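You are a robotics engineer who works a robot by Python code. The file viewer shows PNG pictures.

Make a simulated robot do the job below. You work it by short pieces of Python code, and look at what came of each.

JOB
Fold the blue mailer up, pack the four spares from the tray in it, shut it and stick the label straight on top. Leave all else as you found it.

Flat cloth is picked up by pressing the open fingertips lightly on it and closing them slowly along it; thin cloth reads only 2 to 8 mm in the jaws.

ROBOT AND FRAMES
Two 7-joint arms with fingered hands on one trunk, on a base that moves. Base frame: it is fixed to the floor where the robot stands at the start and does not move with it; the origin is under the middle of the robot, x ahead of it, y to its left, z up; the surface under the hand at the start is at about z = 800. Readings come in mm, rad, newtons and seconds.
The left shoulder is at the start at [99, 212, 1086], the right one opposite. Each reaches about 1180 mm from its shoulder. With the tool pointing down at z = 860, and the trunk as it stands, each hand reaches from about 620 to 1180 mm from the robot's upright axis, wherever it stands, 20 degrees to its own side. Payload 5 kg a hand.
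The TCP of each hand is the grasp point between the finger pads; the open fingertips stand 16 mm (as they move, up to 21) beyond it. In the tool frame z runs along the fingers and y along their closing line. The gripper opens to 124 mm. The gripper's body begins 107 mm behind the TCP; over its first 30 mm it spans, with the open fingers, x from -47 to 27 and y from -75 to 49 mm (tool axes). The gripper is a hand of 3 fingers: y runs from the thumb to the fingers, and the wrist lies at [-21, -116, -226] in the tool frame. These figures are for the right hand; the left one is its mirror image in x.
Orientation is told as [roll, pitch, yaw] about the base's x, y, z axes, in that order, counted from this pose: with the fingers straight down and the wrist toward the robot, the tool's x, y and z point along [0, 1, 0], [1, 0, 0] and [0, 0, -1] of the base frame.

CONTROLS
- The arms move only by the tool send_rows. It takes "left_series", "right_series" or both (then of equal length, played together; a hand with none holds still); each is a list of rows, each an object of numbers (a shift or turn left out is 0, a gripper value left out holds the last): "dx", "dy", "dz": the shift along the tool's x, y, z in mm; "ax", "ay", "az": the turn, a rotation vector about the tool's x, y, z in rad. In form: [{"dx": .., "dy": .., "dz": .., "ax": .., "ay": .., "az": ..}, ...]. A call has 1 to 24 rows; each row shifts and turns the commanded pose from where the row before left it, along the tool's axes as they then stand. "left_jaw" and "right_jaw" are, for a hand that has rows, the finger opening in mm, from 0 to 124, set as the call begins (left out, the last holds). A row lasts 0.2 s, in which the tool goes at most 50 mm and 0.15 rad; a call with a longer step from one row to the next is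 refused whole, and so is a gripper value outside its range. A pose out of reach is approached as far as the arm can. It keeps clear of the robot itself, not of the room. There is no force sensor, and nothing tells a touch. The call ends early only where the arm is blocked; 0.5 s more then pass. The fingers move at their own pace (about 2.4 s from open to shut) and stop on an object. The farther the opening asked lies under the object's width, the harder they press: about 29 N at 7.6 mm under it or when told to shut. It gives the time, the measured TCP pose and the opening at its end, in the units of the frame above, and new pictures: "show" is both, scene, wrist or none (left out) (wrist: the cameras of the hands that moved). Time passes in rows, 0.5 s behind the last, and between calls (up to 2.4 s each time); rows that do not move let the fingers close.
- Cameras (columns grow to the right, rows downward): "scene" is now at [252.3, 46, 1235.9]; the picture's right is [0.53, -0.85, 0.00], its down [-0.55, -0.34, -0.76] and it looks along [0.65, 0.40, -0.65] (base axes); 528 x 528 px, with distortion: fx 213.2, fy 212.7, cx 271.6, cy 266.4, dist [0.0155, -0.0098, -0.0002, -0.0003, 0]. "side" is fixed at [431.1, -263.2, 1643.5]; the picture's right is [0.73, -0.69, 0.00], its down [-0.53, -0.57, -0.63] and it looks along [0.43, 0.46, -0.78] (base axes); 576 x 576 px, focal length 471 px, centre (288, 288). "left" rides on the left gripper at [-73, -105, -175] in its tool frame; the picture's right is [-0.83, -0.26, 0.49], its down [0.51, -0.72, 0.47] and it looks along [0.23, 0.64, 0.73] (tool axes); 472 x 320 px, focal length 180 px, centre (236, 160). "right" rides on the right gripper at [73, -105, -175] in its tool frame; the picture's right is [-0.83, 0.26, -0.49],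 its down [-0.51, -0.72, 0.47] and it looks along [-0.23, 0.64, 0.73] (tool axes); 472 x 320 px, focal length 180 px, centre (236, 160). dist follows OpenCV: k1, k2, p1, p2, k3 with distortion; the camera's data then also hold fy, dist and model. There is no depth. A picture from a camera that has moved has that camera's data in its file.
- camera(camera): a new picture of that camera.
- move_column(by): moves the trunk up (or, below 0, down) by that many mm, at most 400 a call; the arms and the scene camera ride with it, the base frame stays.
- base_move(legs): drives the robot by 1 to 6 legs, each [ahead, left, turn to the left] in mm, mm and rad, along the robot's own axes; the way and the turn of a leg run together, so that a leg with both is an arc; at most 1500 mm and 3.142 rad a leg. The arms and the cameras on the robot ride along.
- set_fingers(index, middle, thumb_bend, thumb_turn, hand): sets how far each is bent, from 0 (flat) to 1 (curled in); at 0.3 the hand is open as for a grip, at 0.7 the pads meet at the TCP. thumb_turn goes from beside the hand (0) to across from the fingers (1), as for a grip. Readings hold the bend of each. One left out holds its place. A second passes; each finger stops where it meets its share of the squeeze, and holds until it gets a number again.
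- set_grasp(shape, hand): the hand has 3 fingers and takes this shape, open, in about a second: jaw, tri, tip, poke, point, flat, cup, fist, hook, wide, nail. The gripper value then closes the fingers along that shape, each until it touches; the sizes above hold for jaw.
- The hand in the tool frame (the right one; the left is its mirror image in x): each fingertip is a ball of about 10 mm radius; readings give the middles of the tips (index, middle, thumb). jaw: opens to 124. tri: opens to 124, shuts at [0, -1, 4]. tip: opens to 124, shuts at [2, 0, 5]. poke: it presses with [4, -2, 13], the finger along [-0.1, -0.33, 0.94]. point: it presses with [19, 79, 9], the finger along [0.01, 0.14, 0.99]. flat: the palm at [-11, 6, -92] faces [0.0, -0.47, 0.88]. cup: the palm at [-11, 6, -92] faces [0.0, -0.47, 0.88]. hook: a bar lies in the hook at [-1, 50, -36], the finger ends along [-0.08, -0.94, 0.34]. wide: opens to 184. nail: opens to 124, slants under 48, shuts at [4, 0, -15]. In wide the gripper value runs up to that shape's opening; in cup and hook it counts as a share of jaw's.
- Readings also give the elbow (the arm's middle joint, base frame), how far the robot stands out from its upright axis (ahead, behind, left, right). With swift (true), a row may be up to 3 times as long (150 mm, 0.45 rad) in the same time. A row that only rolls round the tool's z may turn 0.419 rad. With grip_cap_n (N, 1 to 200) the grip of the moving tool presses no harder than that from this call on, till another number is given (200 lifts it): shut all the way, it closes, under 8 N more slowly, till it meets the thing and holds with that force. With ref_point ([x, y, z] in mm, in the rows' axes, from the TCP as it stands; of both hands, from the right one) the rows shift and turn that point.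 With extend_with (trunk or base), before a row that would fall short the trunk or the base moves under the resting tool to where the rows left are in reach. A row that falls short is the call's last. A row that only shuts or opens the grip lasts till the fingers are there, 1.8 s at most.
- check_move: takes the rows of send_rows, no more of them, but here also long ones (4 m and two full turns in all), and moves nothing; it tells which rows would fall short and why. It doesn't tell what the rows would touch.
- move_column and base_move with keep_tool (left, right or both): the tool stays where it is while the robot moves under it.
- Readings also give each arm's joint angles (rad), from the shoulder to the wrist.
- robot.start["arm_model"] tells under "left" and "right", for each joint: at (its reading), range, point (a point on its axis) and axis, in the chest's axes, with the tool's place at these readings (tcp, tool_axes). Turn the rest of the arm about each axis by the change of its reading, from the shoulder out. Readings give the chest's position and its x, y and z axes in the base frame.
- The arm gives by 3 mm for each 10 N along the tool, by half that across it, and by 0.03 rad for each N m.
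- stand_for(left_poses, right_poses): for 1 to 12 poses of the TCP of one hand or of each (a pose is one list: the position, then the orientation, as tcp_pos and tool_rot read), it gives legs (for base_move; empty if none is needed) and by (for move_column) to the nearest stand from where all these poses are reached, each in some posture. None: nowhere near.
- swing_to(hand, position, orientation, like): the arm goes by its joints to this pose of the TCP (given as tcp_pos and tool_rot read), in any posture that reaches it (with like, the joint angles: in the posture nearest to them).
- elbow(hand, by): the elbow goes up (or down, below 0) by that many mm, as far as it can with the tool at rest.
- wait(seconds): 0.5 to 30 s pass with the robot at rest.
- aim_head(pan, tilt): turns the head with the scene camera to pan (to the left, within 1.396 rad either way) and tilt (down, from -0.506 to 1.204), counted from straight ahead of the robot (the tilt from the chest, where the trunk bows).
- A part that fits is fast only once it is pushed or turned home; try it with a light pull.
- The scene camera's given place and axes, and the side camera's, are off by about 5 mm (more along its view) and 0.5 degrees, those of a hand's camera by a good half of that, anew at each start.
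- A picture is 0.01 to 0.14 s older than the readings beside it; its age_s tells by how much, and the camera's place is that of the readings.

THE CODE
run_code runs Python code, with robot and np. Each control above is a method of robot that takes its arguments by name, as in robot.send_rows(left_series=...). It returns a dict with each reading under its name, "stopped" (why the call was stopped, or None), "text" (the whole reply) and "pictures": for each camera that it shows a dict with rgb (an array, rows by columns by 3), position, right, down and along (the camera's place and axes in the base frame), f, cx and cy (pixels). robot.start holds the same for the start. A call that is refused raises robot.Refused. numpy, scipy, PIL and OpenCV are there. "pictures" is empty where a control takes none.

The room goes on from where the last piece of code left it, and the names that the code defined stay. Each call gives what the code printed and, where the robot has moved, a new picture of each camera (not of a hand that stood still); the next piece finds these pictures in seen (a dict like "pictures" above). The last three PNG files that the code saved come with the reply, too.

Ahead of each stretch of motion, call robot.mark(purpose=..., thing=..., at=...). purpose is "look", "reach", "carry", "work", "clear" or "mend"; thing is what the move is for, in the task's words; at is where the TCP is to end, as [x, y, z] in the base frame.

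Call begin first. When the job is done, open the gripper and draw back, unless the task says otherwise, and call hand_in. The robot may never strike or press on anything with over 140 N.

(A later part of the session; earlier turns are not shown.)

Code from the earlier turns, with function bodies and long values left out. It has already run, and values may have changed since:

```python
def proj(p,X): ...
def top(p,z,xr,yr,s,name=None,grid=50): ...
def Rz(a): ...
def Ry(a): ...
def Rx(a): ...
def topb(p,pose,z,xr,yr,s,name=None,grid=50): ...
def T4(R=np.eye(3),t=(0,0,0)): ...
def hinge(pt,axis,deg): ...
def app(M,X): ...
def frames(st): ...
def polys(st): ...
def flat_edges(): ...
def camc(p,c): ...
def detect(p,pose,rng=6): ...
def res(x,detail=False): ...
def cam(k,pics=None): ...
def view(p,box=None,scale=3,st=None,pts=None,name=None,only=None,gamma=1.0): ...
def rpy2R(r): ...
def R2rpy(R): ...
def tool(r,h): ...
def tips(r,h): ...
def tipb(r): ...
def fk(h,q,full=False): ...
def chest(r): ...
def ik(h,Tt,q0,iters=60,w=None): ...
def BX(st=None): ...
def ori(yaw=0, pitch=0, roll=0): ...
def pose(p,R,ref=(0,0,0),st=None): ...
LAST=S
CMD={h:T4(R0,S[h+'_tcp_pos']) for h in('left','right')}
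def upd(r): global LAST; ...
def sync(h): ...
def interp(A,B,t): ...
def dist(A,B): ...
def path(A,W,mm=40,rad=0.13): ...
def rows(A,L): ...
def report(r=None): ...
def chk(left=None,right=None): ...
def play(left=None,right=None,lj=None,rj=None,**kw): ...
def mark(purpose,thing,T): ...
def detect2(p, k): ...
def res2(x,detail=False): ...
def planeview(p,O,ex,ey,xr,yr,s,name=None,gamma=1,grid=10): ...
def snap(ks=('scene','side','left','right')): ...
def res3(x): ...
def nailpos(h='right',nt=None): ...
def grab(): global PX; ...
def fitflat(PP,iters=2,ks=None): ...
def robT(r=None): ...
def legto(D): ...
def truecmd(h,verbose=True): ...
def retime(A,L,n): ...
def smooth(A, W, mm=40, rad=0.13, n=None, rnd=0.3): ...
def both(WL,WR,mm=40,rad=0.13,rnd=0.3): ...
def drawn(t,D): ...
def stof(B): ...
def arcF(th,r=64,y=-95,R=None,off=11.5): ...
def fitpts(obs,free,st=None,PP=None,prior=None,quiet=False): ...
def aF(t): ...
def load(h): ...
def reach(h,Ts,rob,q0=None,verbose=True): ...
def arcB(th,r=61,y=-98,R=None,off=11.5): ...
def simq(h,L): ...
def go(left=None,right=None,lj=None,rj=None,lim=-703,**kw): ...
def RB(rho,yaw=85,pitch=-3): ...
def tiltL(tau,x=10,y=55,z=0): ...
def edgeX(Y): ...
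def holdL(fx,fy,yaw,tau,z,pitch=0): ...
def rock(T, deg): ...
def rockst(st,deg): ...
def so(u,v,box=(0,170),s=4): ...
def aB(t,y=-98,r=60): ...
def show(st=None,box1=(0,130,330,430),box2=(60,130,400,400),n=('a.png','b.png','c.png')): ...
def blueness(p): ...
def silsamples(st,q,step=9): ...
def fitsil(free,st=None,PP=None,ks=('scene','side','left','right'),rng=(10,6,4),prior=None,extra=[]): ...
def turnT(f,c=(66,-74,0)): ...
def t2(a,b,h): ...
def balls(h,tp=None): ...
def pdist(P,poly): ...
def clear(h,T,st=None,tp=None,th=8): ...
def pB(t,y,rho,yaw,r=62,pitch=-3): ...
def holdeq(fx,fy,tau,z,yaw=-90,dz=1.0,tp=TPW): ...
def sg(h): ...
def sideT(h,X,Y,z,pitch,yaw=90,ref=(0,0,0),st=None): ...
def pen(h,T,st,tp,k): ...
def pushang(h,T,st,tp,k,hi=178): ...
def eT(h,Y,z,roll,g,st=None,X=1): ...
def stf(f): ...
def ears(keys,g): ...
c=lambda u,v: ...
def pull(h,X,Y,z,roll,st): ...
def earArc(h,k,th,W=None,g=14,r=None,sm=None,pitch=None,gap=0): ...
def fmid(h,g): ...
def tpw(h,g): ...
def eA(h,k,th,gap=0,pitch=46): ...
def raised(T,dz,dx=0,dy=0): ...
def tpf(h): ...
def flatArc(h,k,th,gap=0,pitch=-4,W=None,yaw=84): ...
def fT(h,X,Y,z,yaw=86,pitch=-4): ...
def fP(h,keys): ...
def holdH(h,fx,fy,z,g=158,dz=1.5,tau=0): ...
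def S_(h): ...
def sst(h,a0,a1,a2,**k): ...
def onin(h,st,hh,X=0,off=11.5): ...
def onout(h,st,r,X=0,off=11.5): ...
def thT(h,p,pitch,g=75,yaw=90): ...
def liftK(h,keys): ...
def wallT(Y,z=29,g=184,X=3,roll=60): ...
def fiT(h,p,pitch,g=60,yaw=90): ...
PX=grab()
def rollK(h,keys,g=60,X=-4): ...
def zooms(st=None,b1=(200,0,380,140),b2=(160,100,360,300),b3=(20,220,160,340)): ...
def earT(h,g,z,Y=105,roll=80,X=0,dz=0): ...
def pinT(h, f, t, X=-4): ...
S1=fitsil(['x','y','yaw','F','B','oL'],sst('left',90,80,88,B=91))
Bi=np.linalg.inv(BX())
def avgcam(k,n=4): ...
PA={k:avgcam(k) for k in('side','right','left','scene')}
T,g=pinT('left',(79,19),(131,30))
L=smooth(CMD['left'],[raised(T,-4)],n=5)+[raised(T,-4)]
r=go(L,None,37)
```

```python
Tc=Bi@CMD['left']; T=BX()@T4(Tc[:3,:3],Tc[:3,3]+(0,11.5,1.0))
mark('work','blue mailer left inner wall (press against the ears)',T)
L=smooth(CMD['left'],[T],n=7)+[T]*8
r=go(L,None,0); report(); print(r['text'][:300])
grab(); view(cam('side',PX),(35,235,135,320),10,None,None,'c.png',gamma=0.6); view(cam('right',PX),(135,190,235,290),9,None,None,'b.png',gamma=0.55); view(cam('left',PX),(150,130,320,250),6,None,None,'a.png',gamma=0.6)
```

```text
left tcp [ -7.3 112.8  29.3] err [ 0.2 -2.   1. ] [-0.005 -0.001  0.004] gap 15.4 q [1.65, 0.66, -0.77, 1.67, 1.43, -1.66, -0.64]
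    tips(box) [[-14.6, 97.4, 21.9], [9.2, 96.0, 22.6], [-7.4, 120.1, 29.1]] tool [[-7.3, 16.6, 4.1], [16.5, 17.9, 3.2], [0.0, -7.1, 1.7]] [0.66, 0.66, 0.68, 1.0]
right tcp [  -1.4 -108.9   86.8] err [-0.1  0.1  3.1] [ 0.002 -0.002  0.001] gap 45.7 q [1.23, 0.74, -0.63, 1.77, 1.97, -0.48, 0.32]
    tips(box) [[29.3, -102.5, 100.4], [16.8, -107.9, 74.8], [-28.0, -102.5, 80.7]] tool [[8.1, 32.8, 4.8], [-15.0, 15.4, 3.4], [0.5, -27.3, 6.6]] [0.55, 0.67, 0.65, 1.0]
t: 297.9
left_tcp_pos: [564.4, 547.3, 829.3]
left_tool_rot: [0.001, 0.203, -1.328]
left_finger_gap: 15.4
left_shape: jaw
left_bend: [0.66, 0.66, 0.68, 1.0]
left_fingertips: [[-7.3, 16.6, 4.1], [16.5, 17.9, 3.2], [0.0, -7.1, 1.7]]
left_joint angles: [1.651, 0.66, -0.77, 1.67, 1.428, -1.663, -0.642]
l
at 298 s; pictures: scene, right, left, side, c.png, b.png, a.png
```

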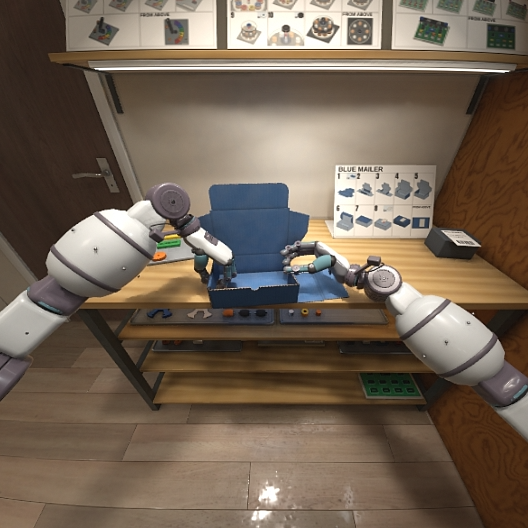

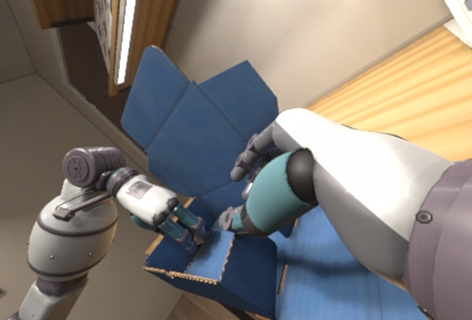

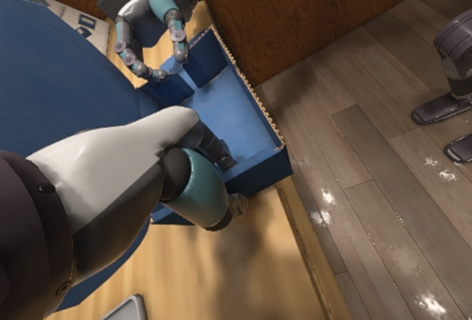

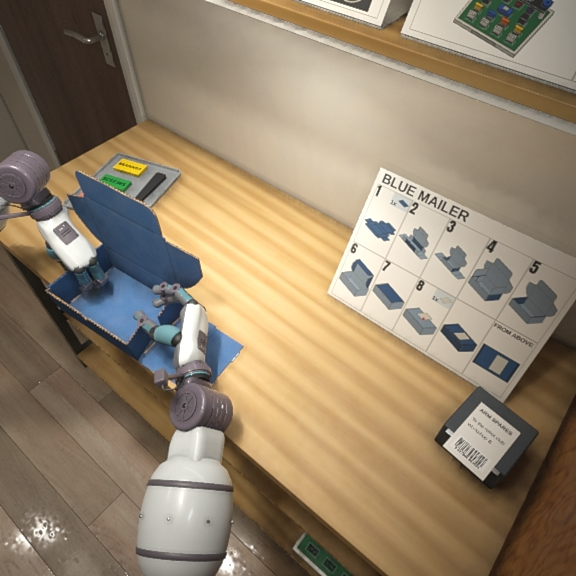

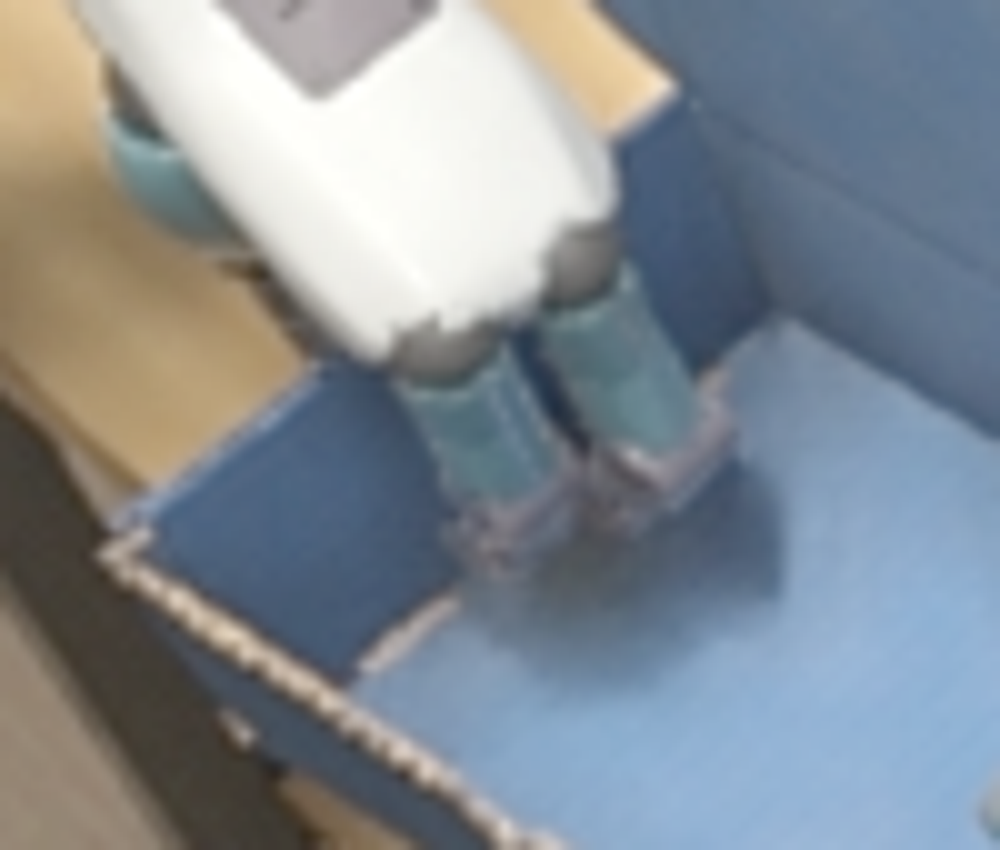

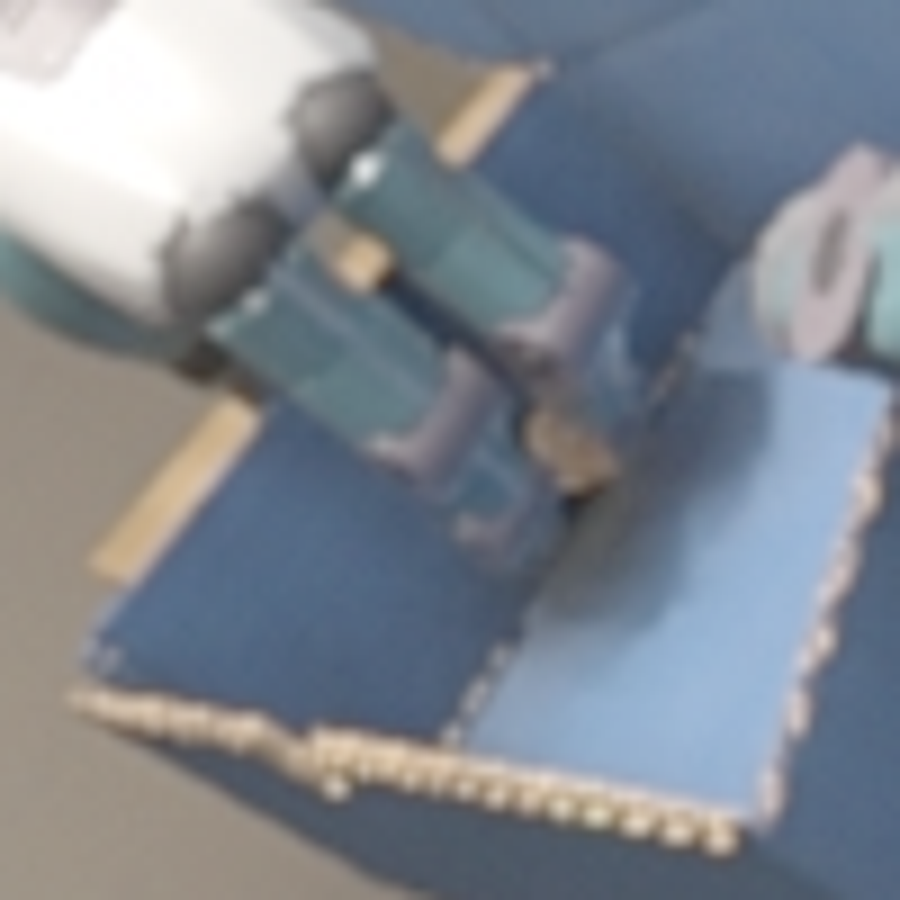

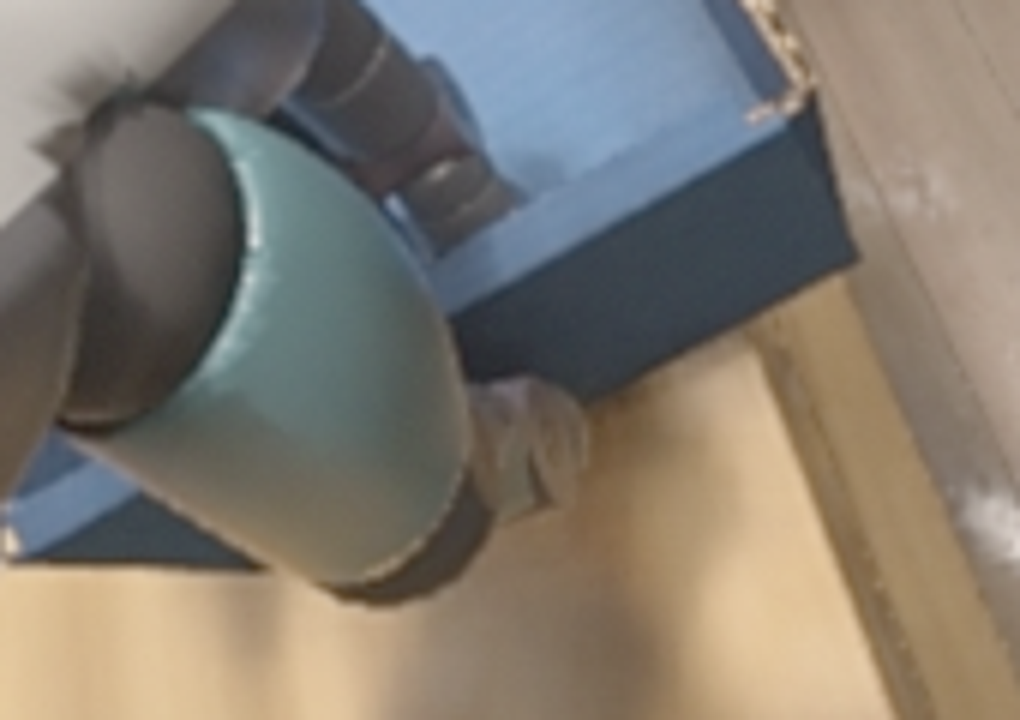

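```python
print(LAST['text']); print([k for k in LAST.keys()])
T0=CMD['left']; T=raised(T0,-9)
mark('work','blue mailer left inner wall (press its top down)',T)
r=go(smooth(T0,[T],n=3)+[T]+smooth(T,[T0],n=2)); print(r['text'][:120],r['text'][-200:]); report()
r=go([T0]*4,None,34); report()
grab(); S1=fitsil(['x','y','yaw','F','B','oL'],sst('left',90,90,90)); 
view(cam('side',PX),(35,235,135,320),10,None,None,'c.png',gamma=0.6); view(cam('right',PX),(135,190,235,290),9,None,None,'b.png',gamma=0.55); view(cam('left',PX),(150,130,320,250),6,None,None,'a.png',gamma=0.6)
```

```text
t: 297.9
left_tcp_pos: [564.4, 547.3, 829.3]
left_tool_rot: [0.001, 0.203, -1.328]
left_finger_gap: 15.4
left_shape: jaw
left_bend: [0.66, 0.66, 0.68, 1.0]
left_fingertips: [[-7.3, 16.6, 4.1], [16.5, 17.9, 3.2], [0.0, -7.1, 1.7]]
left_joint angles: [1.651, 0.66, -0.77, 1.67, 1.428, -1.663, -0.642]
left_elbow: [218.7, 824.2, 897.1]
right_tcp_pos: [622.6, 333.3, 886.8]
right_tool_rot: [1.398, -0.201, 0.247]
right_finger_gap: 45.7
right_shape: fingers
right_bend: [0.55, 0.67, 0.65, 1.0]
right_fingertips: [[8.1, 32.8, 4.8], [-15.0, 15.4, 3.4], [0.5, -27.3, 6.6]]
right_joint angles: [1.227, 0.74, -0.63, 1.772, 1.967, -0.48, 0.323]
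right_elbow: [224.5, -186.1, 795.2]
left joints allow a turn about the tool's z of: [2.443, -3.316]
trunk travel left (down, up): [-272.0, 292.0]
robot x, y, heading: [-168.0, 284.0, 0.125]
stands out: [863.0, 298.0, 582.0, 616.0]
chest position: [-83.6, 295.9, 1095.1]
chest axes: [[0.7997, 0.1021, -0.5916], [-0.1265, 0.992, 0.0002], [0.5869, 0.0747, 0.8062]]
head pan, tilt: [0.0, 0.62]
['stopped', 'text', 't', 'left_tcp_pos', 'left_tool_rot', 'left_finger_gap', 'left_shape', 'left_bend', 'left_fingertips', 'left_joint angles', 'left_elbow', 'right_tcp_pos', 'right_tool_rot', 'right_finger_gap', 'right_shape', 'right_bend', 'right_fingertips', 'right_joint angles', 'right_elbow', "left joints allow a turn about the tool's z of", 'trunk travel left (down, up)', 'robot x, y, heading', 'stands out', 'chest position', 'chest axes', 'head pan, tilt', 'pictures']
t: 299.6
left_tcp_pos: [562.6, 547.3, 828.2]
left_tool_rot: [0.004, 0.203, -1.324]
left_finger_gap: 14.3
left_shape: jaw stands out: [863.0, 298.0, 583.0, 616.0]
chest position: [-83.6, 296.0, 1095.0]
chest axes: [[0.7997, 0.1022, -0.5917], [-0.1266, 0.9919, 0.0002], [0.5869, 0.0748, 0.8062]]
head pan, tilt: [0.0, 0.62]
left tcp [ -9.1 113.3  28.2] err [-1.6 -1.5 -0.1] [-0.005 -0.004  0.007] gap 14.3 q [1.65, 0.66, -0.77, 1.67, 1.43, -1.66, -0.64]
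    tips(box) [[-16.5, 98.0, 20.8], [7.1, 98.6, 21.8], [-8.3, 122.1, 28.7]] tool [[-7.5, 16.4, 4.1], [16.1, 15.8, 3.3], [0.9, -8.7, 1.3]] [0.67, 0.67, 0.68, 1.0]
right tcp [  -0.9 -108.5   86.6] err [0.4 0.5 2.9] [-0.    -0.004  0.001] gap 42.2 q [1.23, 0.74, -0.63, 1.77, 1.97, -0.48, 0.32]
    tips(box) [[29.8, -102.1, 100.2], [17.6, -107.4, 74.2], [-23.5, -106.3, 81.4]] tool [[8.1, 32.8, 4.8], [-15.5, 15.6, 3.7], [-0.1, -23.2, 2.4]] [0.55, 0.67, 0.58, 1.0]
left tcp [ -6.4 113.9  27.7] err [ 1.1 -0.9 -0.6] [ 0.001 -0.004  0.003] gap 33.5 q [1.65, 0.66, -0.77, 1.67, 1.43, -1.67, -0.64]
    tips(box) [[-14.4, 89.6, 17.3], [8.9, 89.2, 17.1], [-7.5, 142.6, 30.3]] tool [[-8.2, 25.9, 5.1], [15.1, 26.5, 5.3], [-1.0, -28.6, 3.4]] [0.6, 0.59, 0.59, 1.0]
right tcp [  -0.7 -108.6   86.5] err [0.6 0.3 2.8] [-0.    -0.004  0.001] gap 42.1 q [1.23, 0.74, -0.63, 1.77, 1.97, -0.48, 0.32]
    tips(box) [[29.9, -102.2, 100.1], [17.8, -107.5, 74.1], [-23.0, -105.4, 80.3]] tool [[8.1, 32.8, 4.8], [-15.5, 15.6, 3.7], [-1.0, -23.1, 3.6]] [0.55, 0.67, 0.61, 1.0]
x=597.0(0) y=432.5(0) yaw=0.230(0.002) F=85.8(0) B=91.4(0) oL=91.5(0) | n 614 med 0.5
at 302 s; pictures: scene, right, left, side, c.png, b.png, a.png
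```

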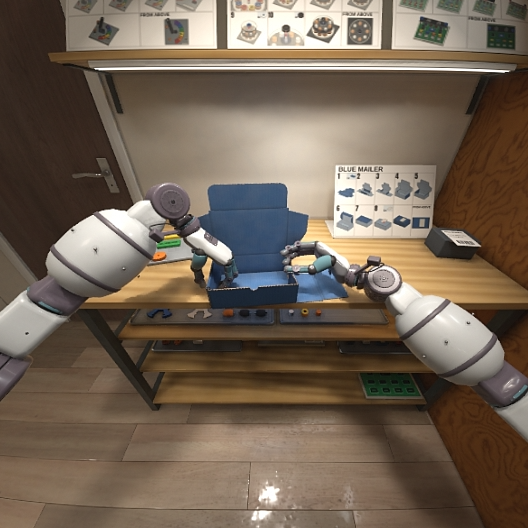

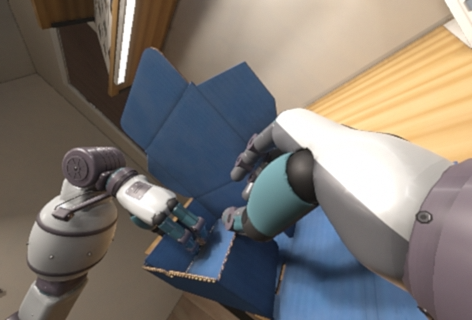

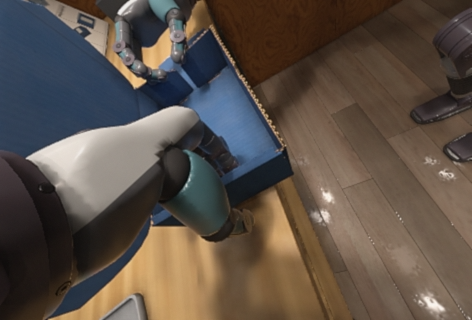

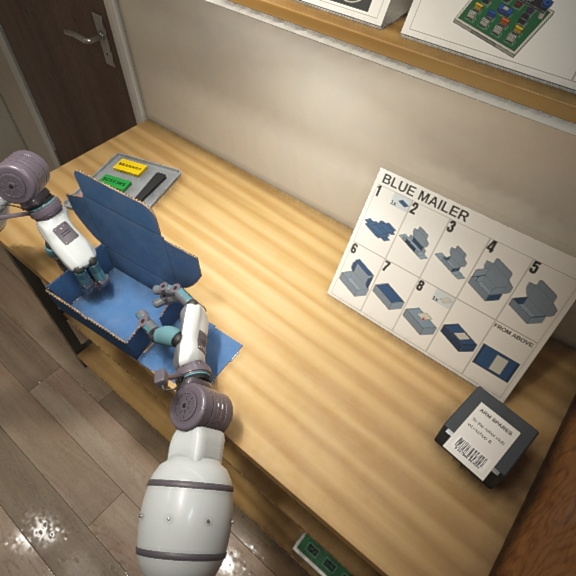

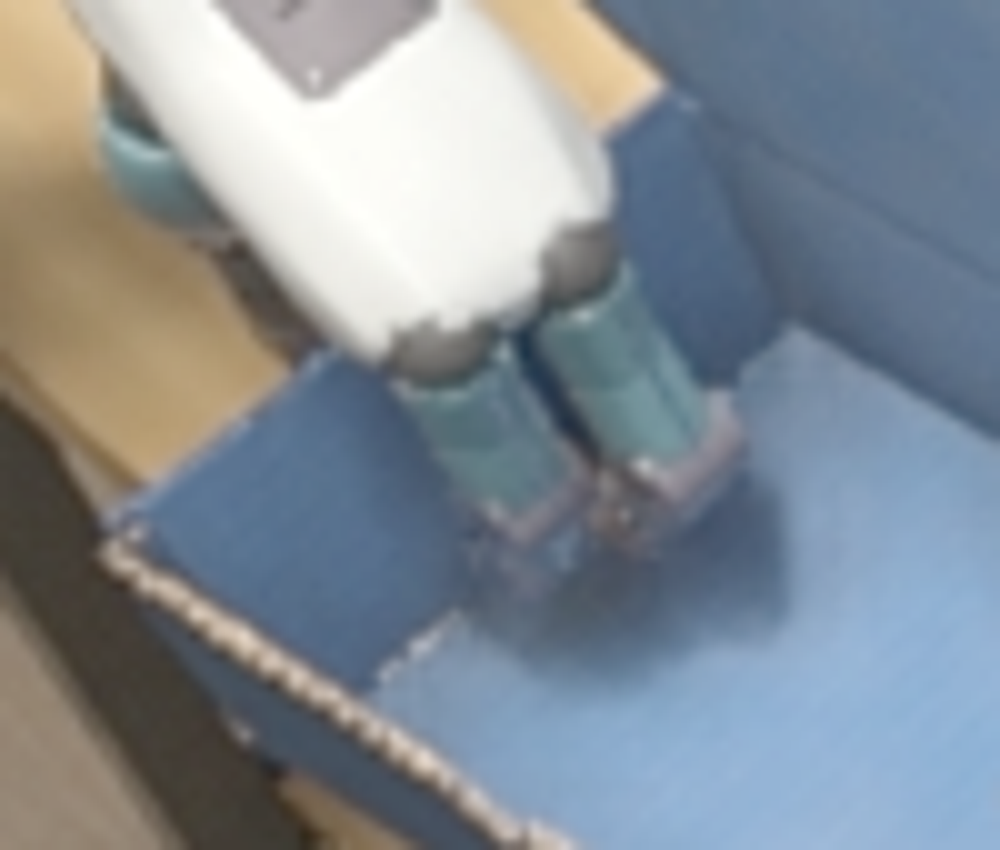

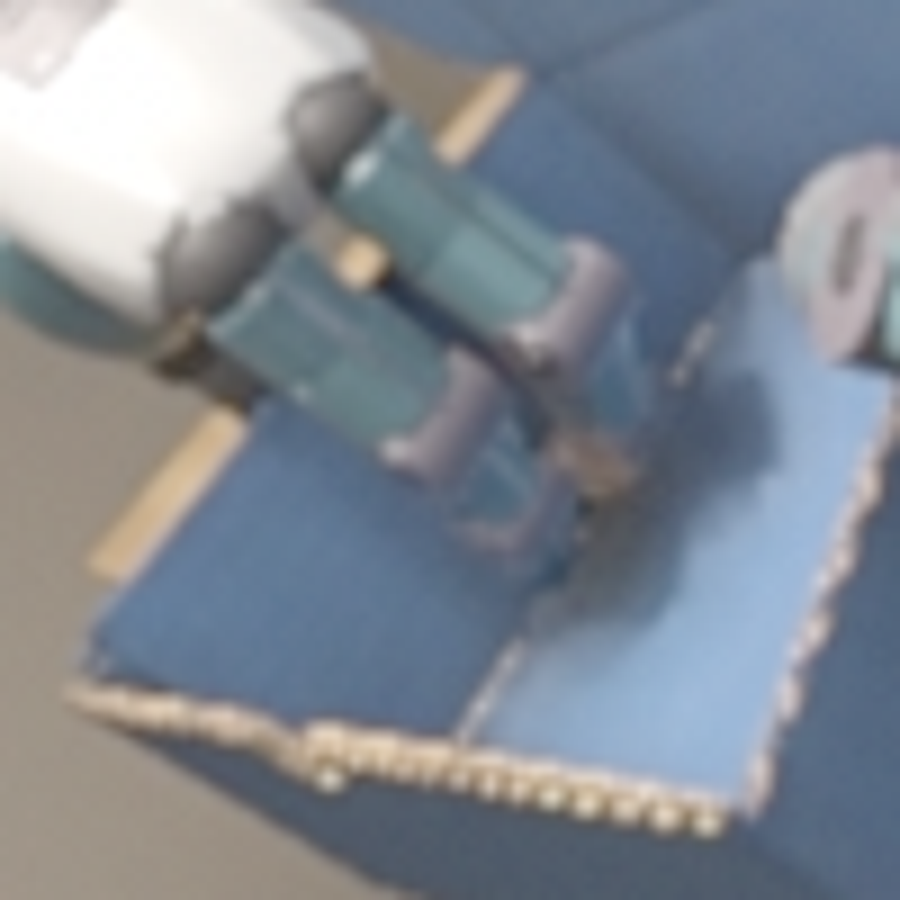

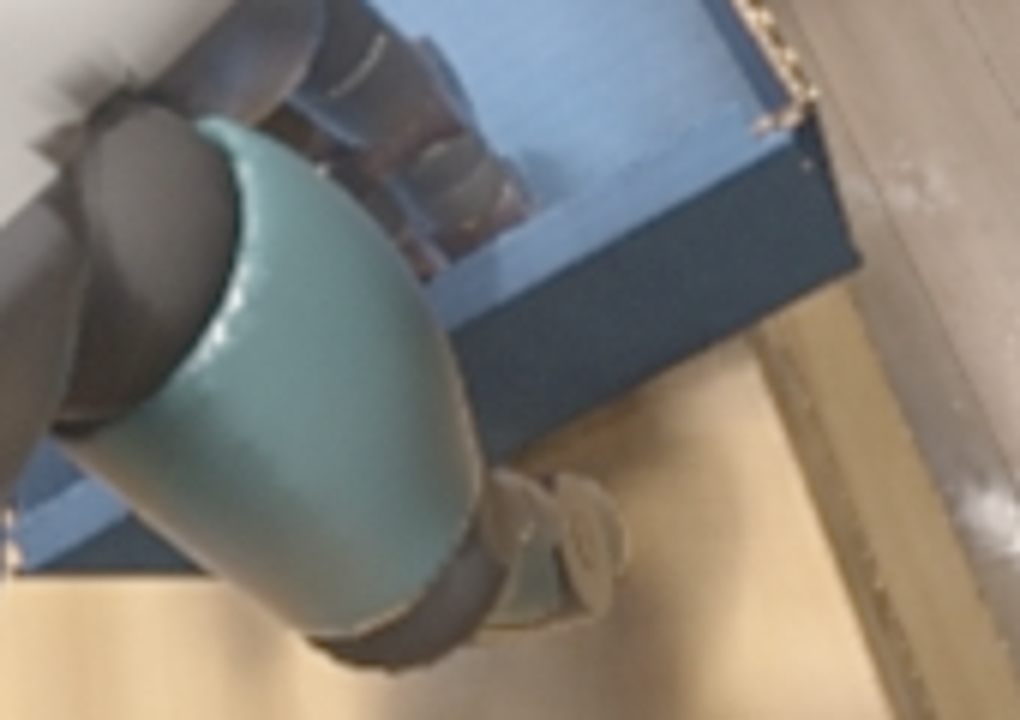

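```python
ST=dict(S1); Bi=np.linalg.inv(BX())
P0=dict(PX)
mark('clear','blue mailer left inner wall (let go, see if it holds)',T0)
r=go([T0]*2,None,58); report()
grab()
view(cam('side',PX),(35,235,135,320),10,None,None,'c.png',gamma=0.6); view(cam('right',PX),(135,190,235,290),9,None,None,'b.png',gamma=0.55); view(cam('side',PX),(35,235,135,320),10,ST,None,'a.png',gamma=0.6)
```

```text
left tcp [ -4.6 120.4  27.9] err [ 1.2 -0.8 -0.4] [ 0.001 -0.004  0.003] gap 58.8 q [1.65, 0.66, -0.77, 1.67, 1.43, -1.67, -0.64]
    tips(box) [[-13.5, 83.9, 14.4], [11.4, 83.9, 15.1], [-5.0, 160.4, 32.4]] tool [[-9.4, 38.4, 5.6], [15.5, 38.6, 5.0], [0.1, -40.1, 3.9]] [0.51, 0.51, 0.51, 1.0]
right tcp [   2.9 -102.1   86.5] err [0.5 0.4 2.8] [-0.    -0.004  0.001] gap 42.0 q [1.23, 0.74, -0.63, 1.77, 1.97, -0.48, 0.32]
    tips(box) [[33.5, -95.4, 100.1], [21.4, -100.8, 74.1], [-19.4, -99.1, 80.3]] tool [[8.1, 32.8, 4.8], [-15.5, 15.6, 3.7], [-1.0, -23.1, 3.6]] [0.55, 0.67, 0.61, 1.0]
at 304 s; pictures: scene, left, side, c.png, b.png, a.png
```

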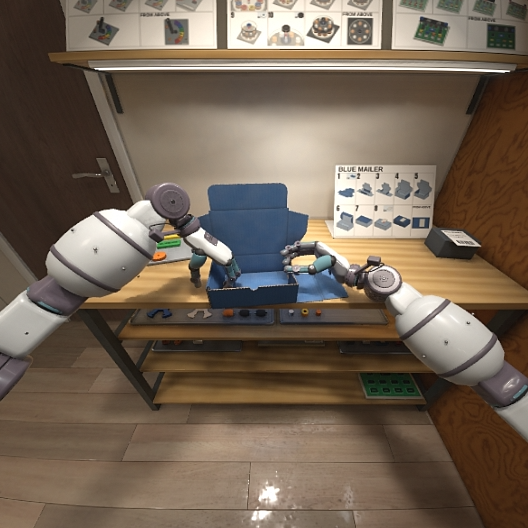

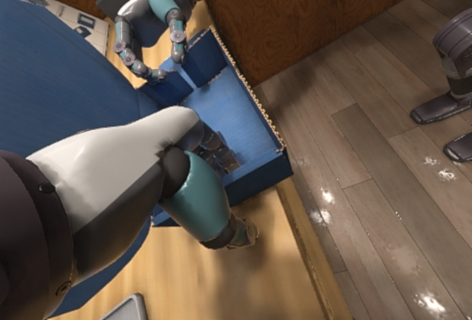

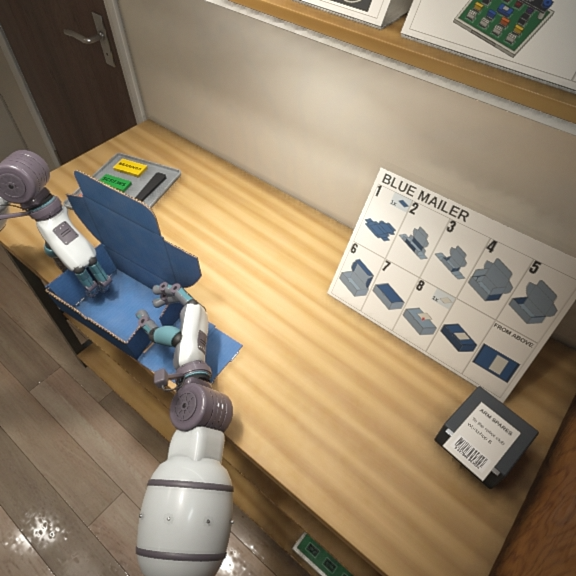

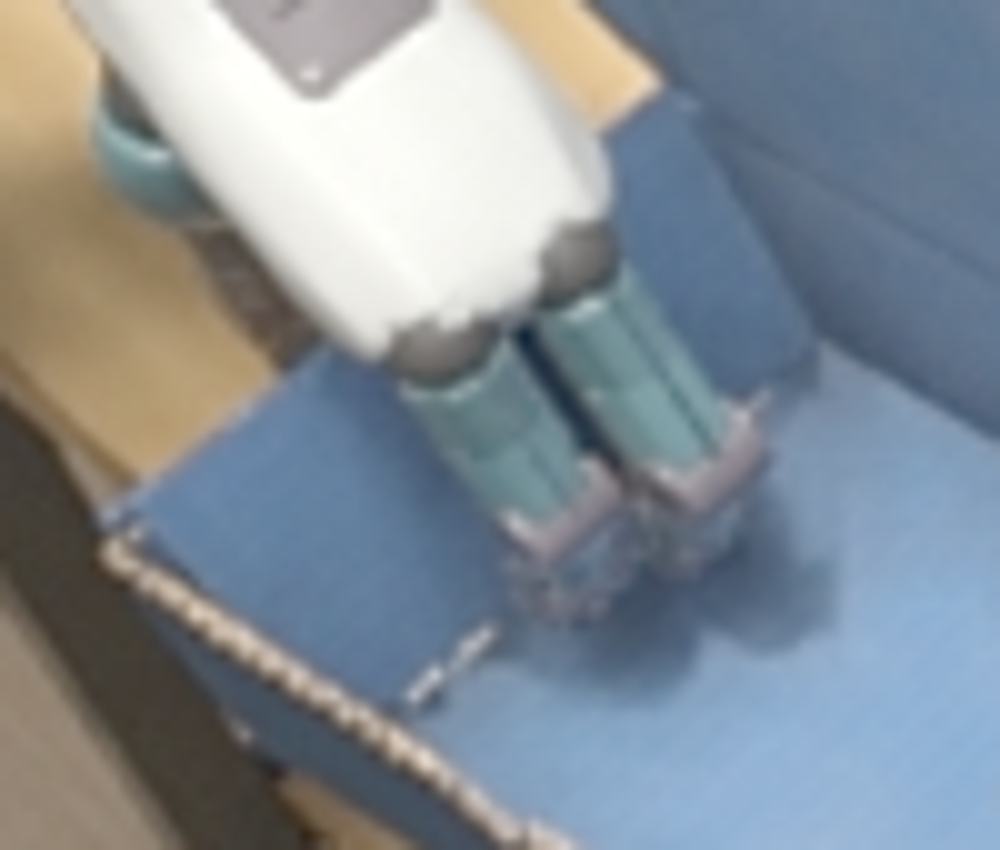

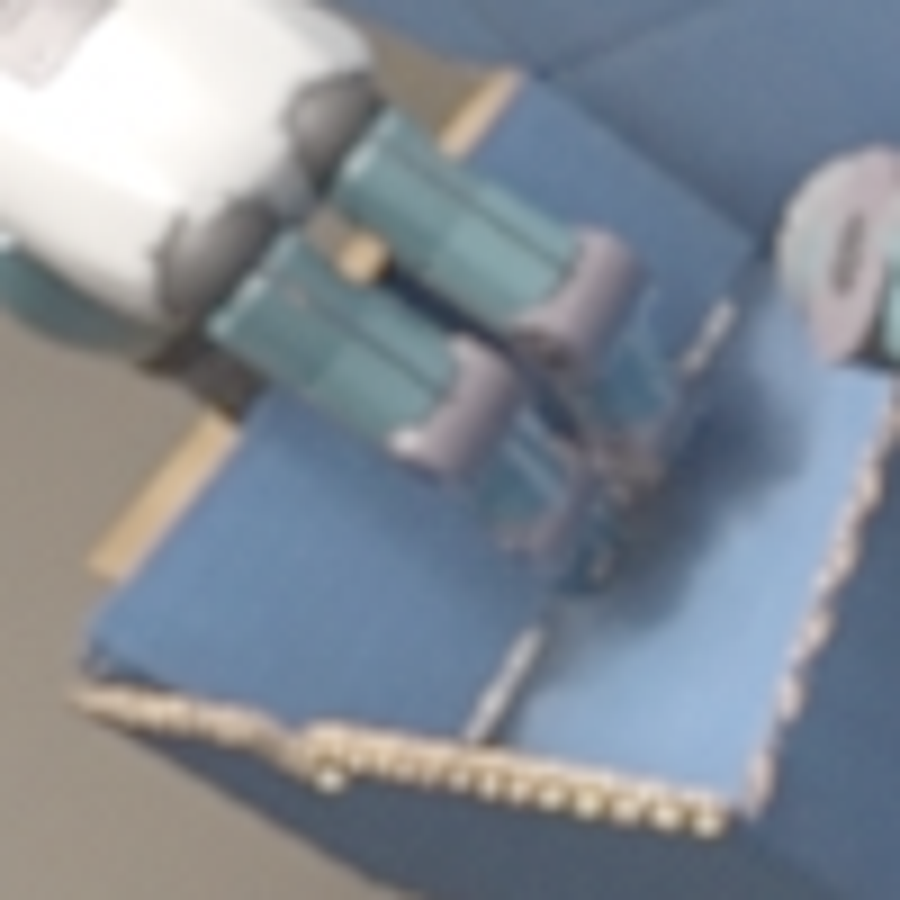

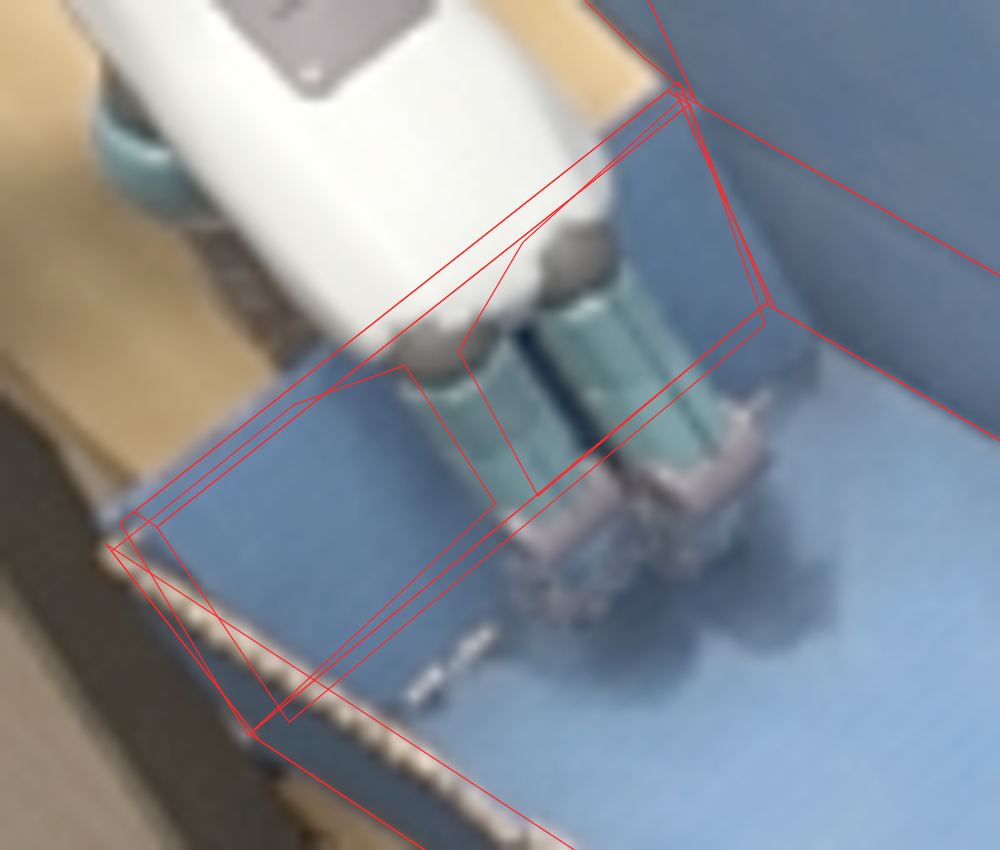

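```python
Tc=Bi@CMD['left']; T=BX()@T4(Tc[:3,:3],Tc[:3,3]+(5,0,-1.5)); print(np.round((Bi@T)[:3,3],1),clear('left',T,tp=tpw('left',10),th=25))
mark('work','blue mailer left inner wall (press against the ears)',T)
r=go(smooth(CMD['left'],[T],n=4)+[T]*10,None,0); report()
grab(); S1=fitsil(['x','y','yaw','F','B','oL'],sst('left',90,88,92)); 
view(cam('side',PX),(35,235,135,320),10,None,None,'c.png',gamma=0.6); view(cam('right',PX),(135,190,235,290),9,None,None,'b.png',gamma=0.55); view(cam('left',PX),(150,130,320,250),6,None,None,'a.png',gamma=0.6)
```

```text
[ -0.8 121.2  26.8] base:idxD+12,idxT+5,midD+12,midT+5,thT+18 eFL:idxD+7,idxT-2,midD+16,midT+11,thP+23,thD+13,thT+10 eBL:idxD+11,idxT+5,midD+7,midT-3,thD+13,thT+10 dL:cuff+23 oL:idxD+9,idxT+0,midD+9,midT+0,thP+12,thD+10,thT+7 sL:thP+12,thD+19 iL:idxD+2,idxT-7,midD+2,midT-7,thP+18,thD+17,thT+14 bench:idxT+8
left tcp [ -1.6 120.   29.1] err [-0.8 -1.2  2.3] [ 0.001 -0.004  0.003] gap 33.8 q [1.66, 0.65, -0.77, 1.66, 1.42, -1.67, -0.65]
    tips(box) [[-10.5, 81.9, 16.3], [13.6, 83.1, 16.0], [-2.1, 133.5, 28.1]] tool [[-9.4, 39.8, 4.6], [14.7, 39.0, 5.2], [-0.3, -13.0, 3.8]] [0.5, 0.51, 0.69, 1.0]
right tcp [   2.9 -102.1   86.5] err [0.5 0.4 2.8] [-0.    -0.004  0.001] gap 42.0 q [1.23, 0.74, -0.63, 1.77, 1.97, -0.48, 0.32]
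    tips(box) [[33.5, -95.4, 100.1], [21.4, -100.8, 74.1], [-19.4, -99.1, 80.3]] tool [[8.1, 32.8, 4.8], [-15.5, 15.6, 3.7], [-1.0, -23.1, 3.6]] [0.55, 0.67, 0.61, 1.0]
x=597.1(0) y=432.7(0) yaw=0.228(0.002) F=86.7(0) B=91.4(0) oL=90.2(1) | n 594 med 0.51
at 307 s; pictures: scene, left, side, c.png, b.png, a.png
```

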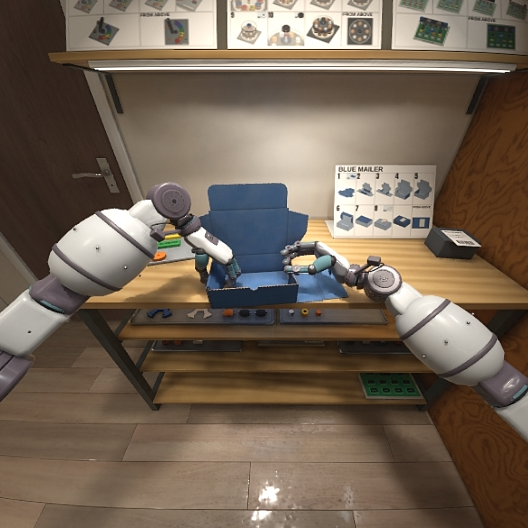

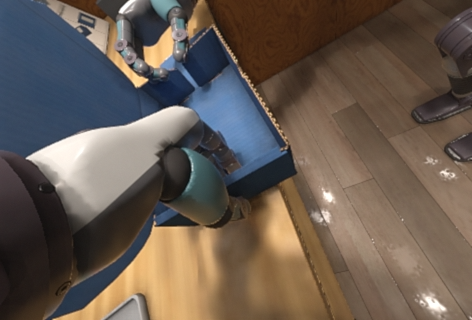

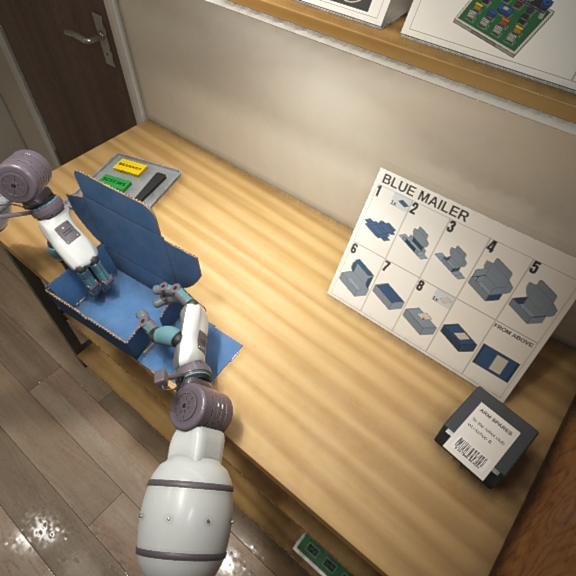

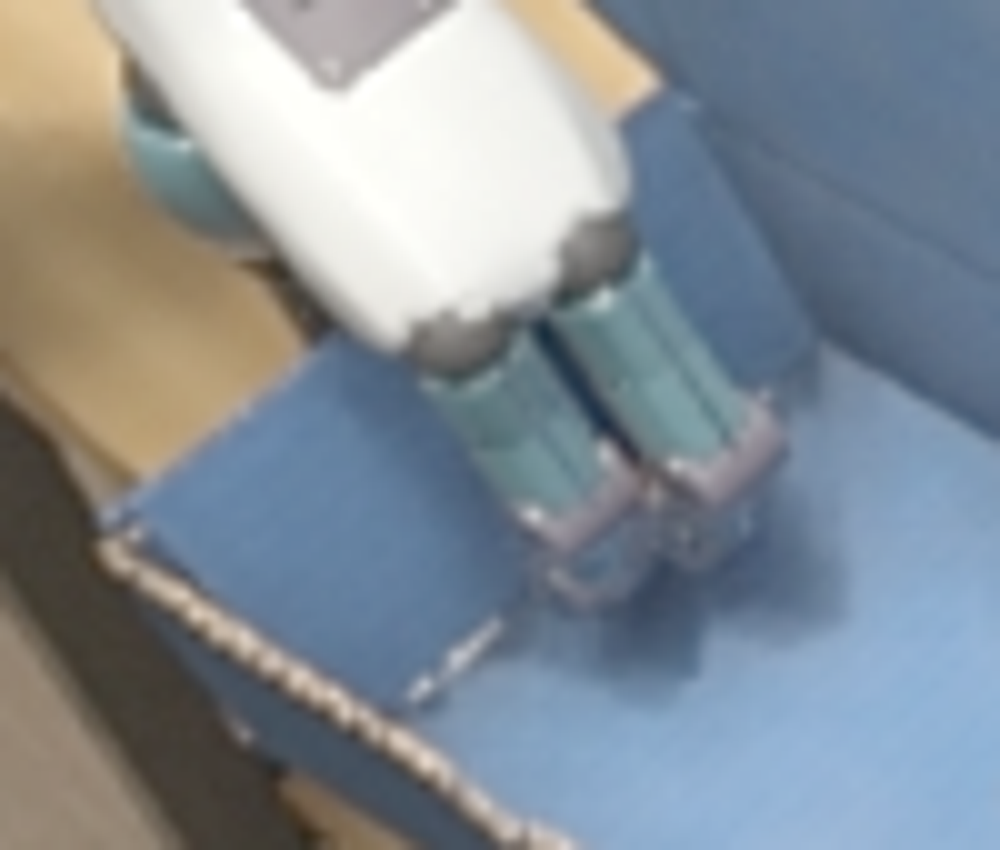

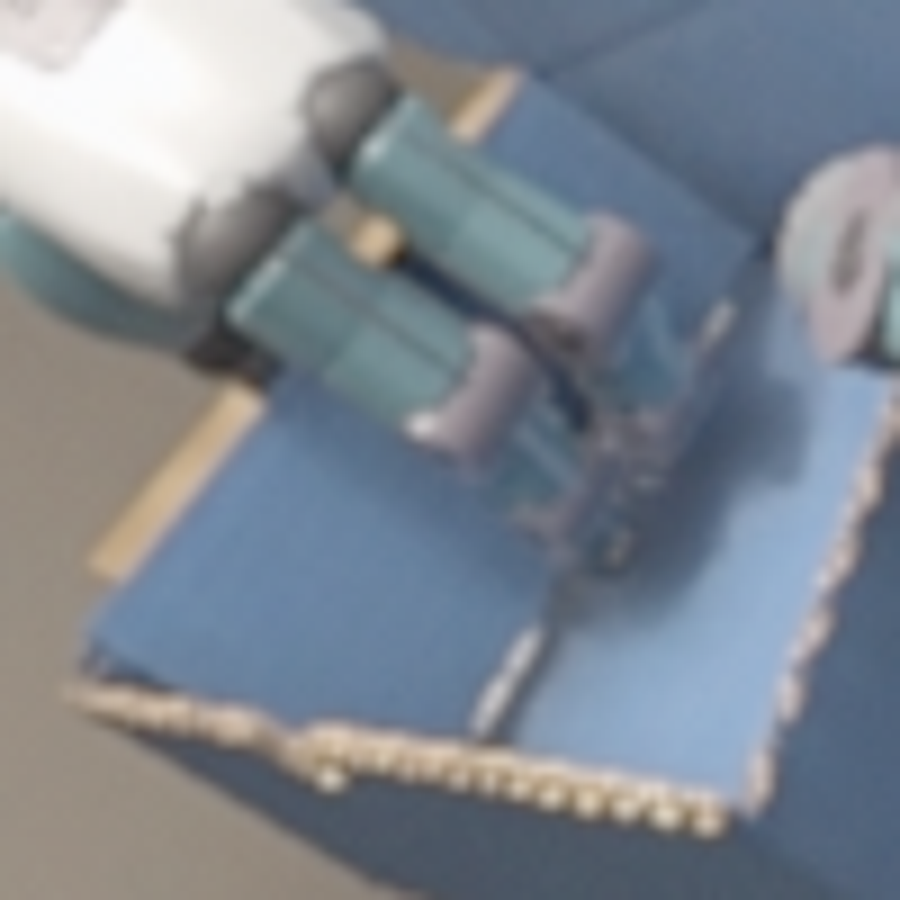

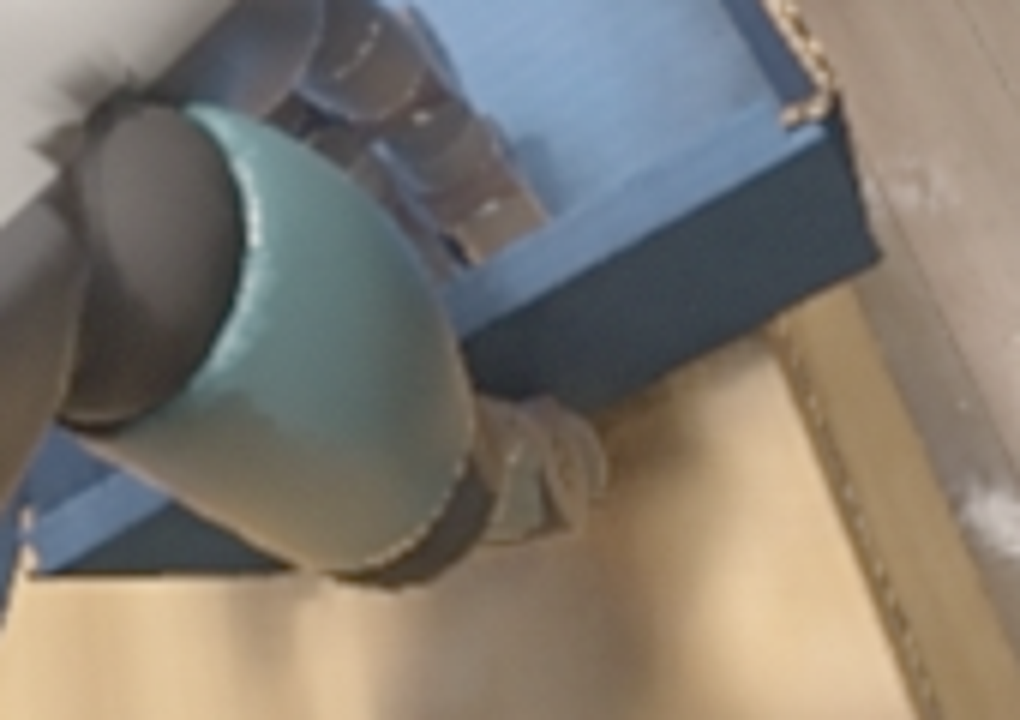

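```python
ST=dict(S1); Bi=np.linalg.inv(BX())
mark('work','blue mailer left inner wall (press against the ears)',CMD['left'])
r=upd(robot.set_fingers(index=0.78,middle=0.78,hand='left')); print(LAST['left_bend'],LAST['left_finger_gap'])
for i in range(3):
    g0=LAST['left_finger_gap']; r=upd(robot.wait(seconds=0.7)); print(LAST['left_bend'],LAST['left_finger_gap'])
    if abs(LAST['left_finger_gap']-g0)<0.7: break
report()
grab(); S1=fitsil(['x','y','yaw','F','B','oL'],sst('left',90,88,92)); 
view(cam('side',PX),(35,235,135,320),10,None,None,'c.png',gamma=0.6); view(cam('right',PX),(135,190,235,290),9,None,None,'b.png',gamma=0.55); view(cam('left',PX),(150,130,320,250),6,None,None,'a.png',gamma=0.6)
```

```text
[0.72, 0.58, 0.71, 1.0] 11.7
[0.72, 0.61, 0.7, 1.0] 11.6
left tcp [ -2.6 119.7  28.1] err [-1.4 -1.3  1.3] [ 0.001 -0.005  0.006] gap 11.6 q [1.66, 0.65, -0.77, 1.66, 1.42, -1.66, -0.65]
    tips(box) [[-12.3, 110.4, 25.9], [13.8, 100.0, 16.3], [-3.1, 135.3, 26.5]] tool [[-9.9, 9.4, 0.2], [16.0, 22.0, 7.5], [-0.3, -14.9, 4.8]] [0.72, 0.61, 0.7, 1.0]
right tcp [   3.1 -102.3   86.4] err [0.6 0.3 2.7] [-0.    -0.004  0.001] gap 42.0 q [1.23, 0.74, -0.63, 1.77, 1.97, -0.48, 0.32]
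    tips(box) [[33.6, -95.6, 100.0], [21.5, -101.0, 74.0], [-19.3, -99.3, 80.2]] tool [[8.1, 32.8, 4.8], [-15.5, 15.6, 3.7], [-1.0, -23.1, 3.6]] [0.55, 0.67, 0.62, 1.0]
x=597.1(0) y=435.9(0) yaw=0.217(0.002) F=85.9(0) B=91.4(0) oL=88.9(1) | n 593 med 0.56
at 310 s; pictures: scene, left, side, c.png, b.png, a.png
```

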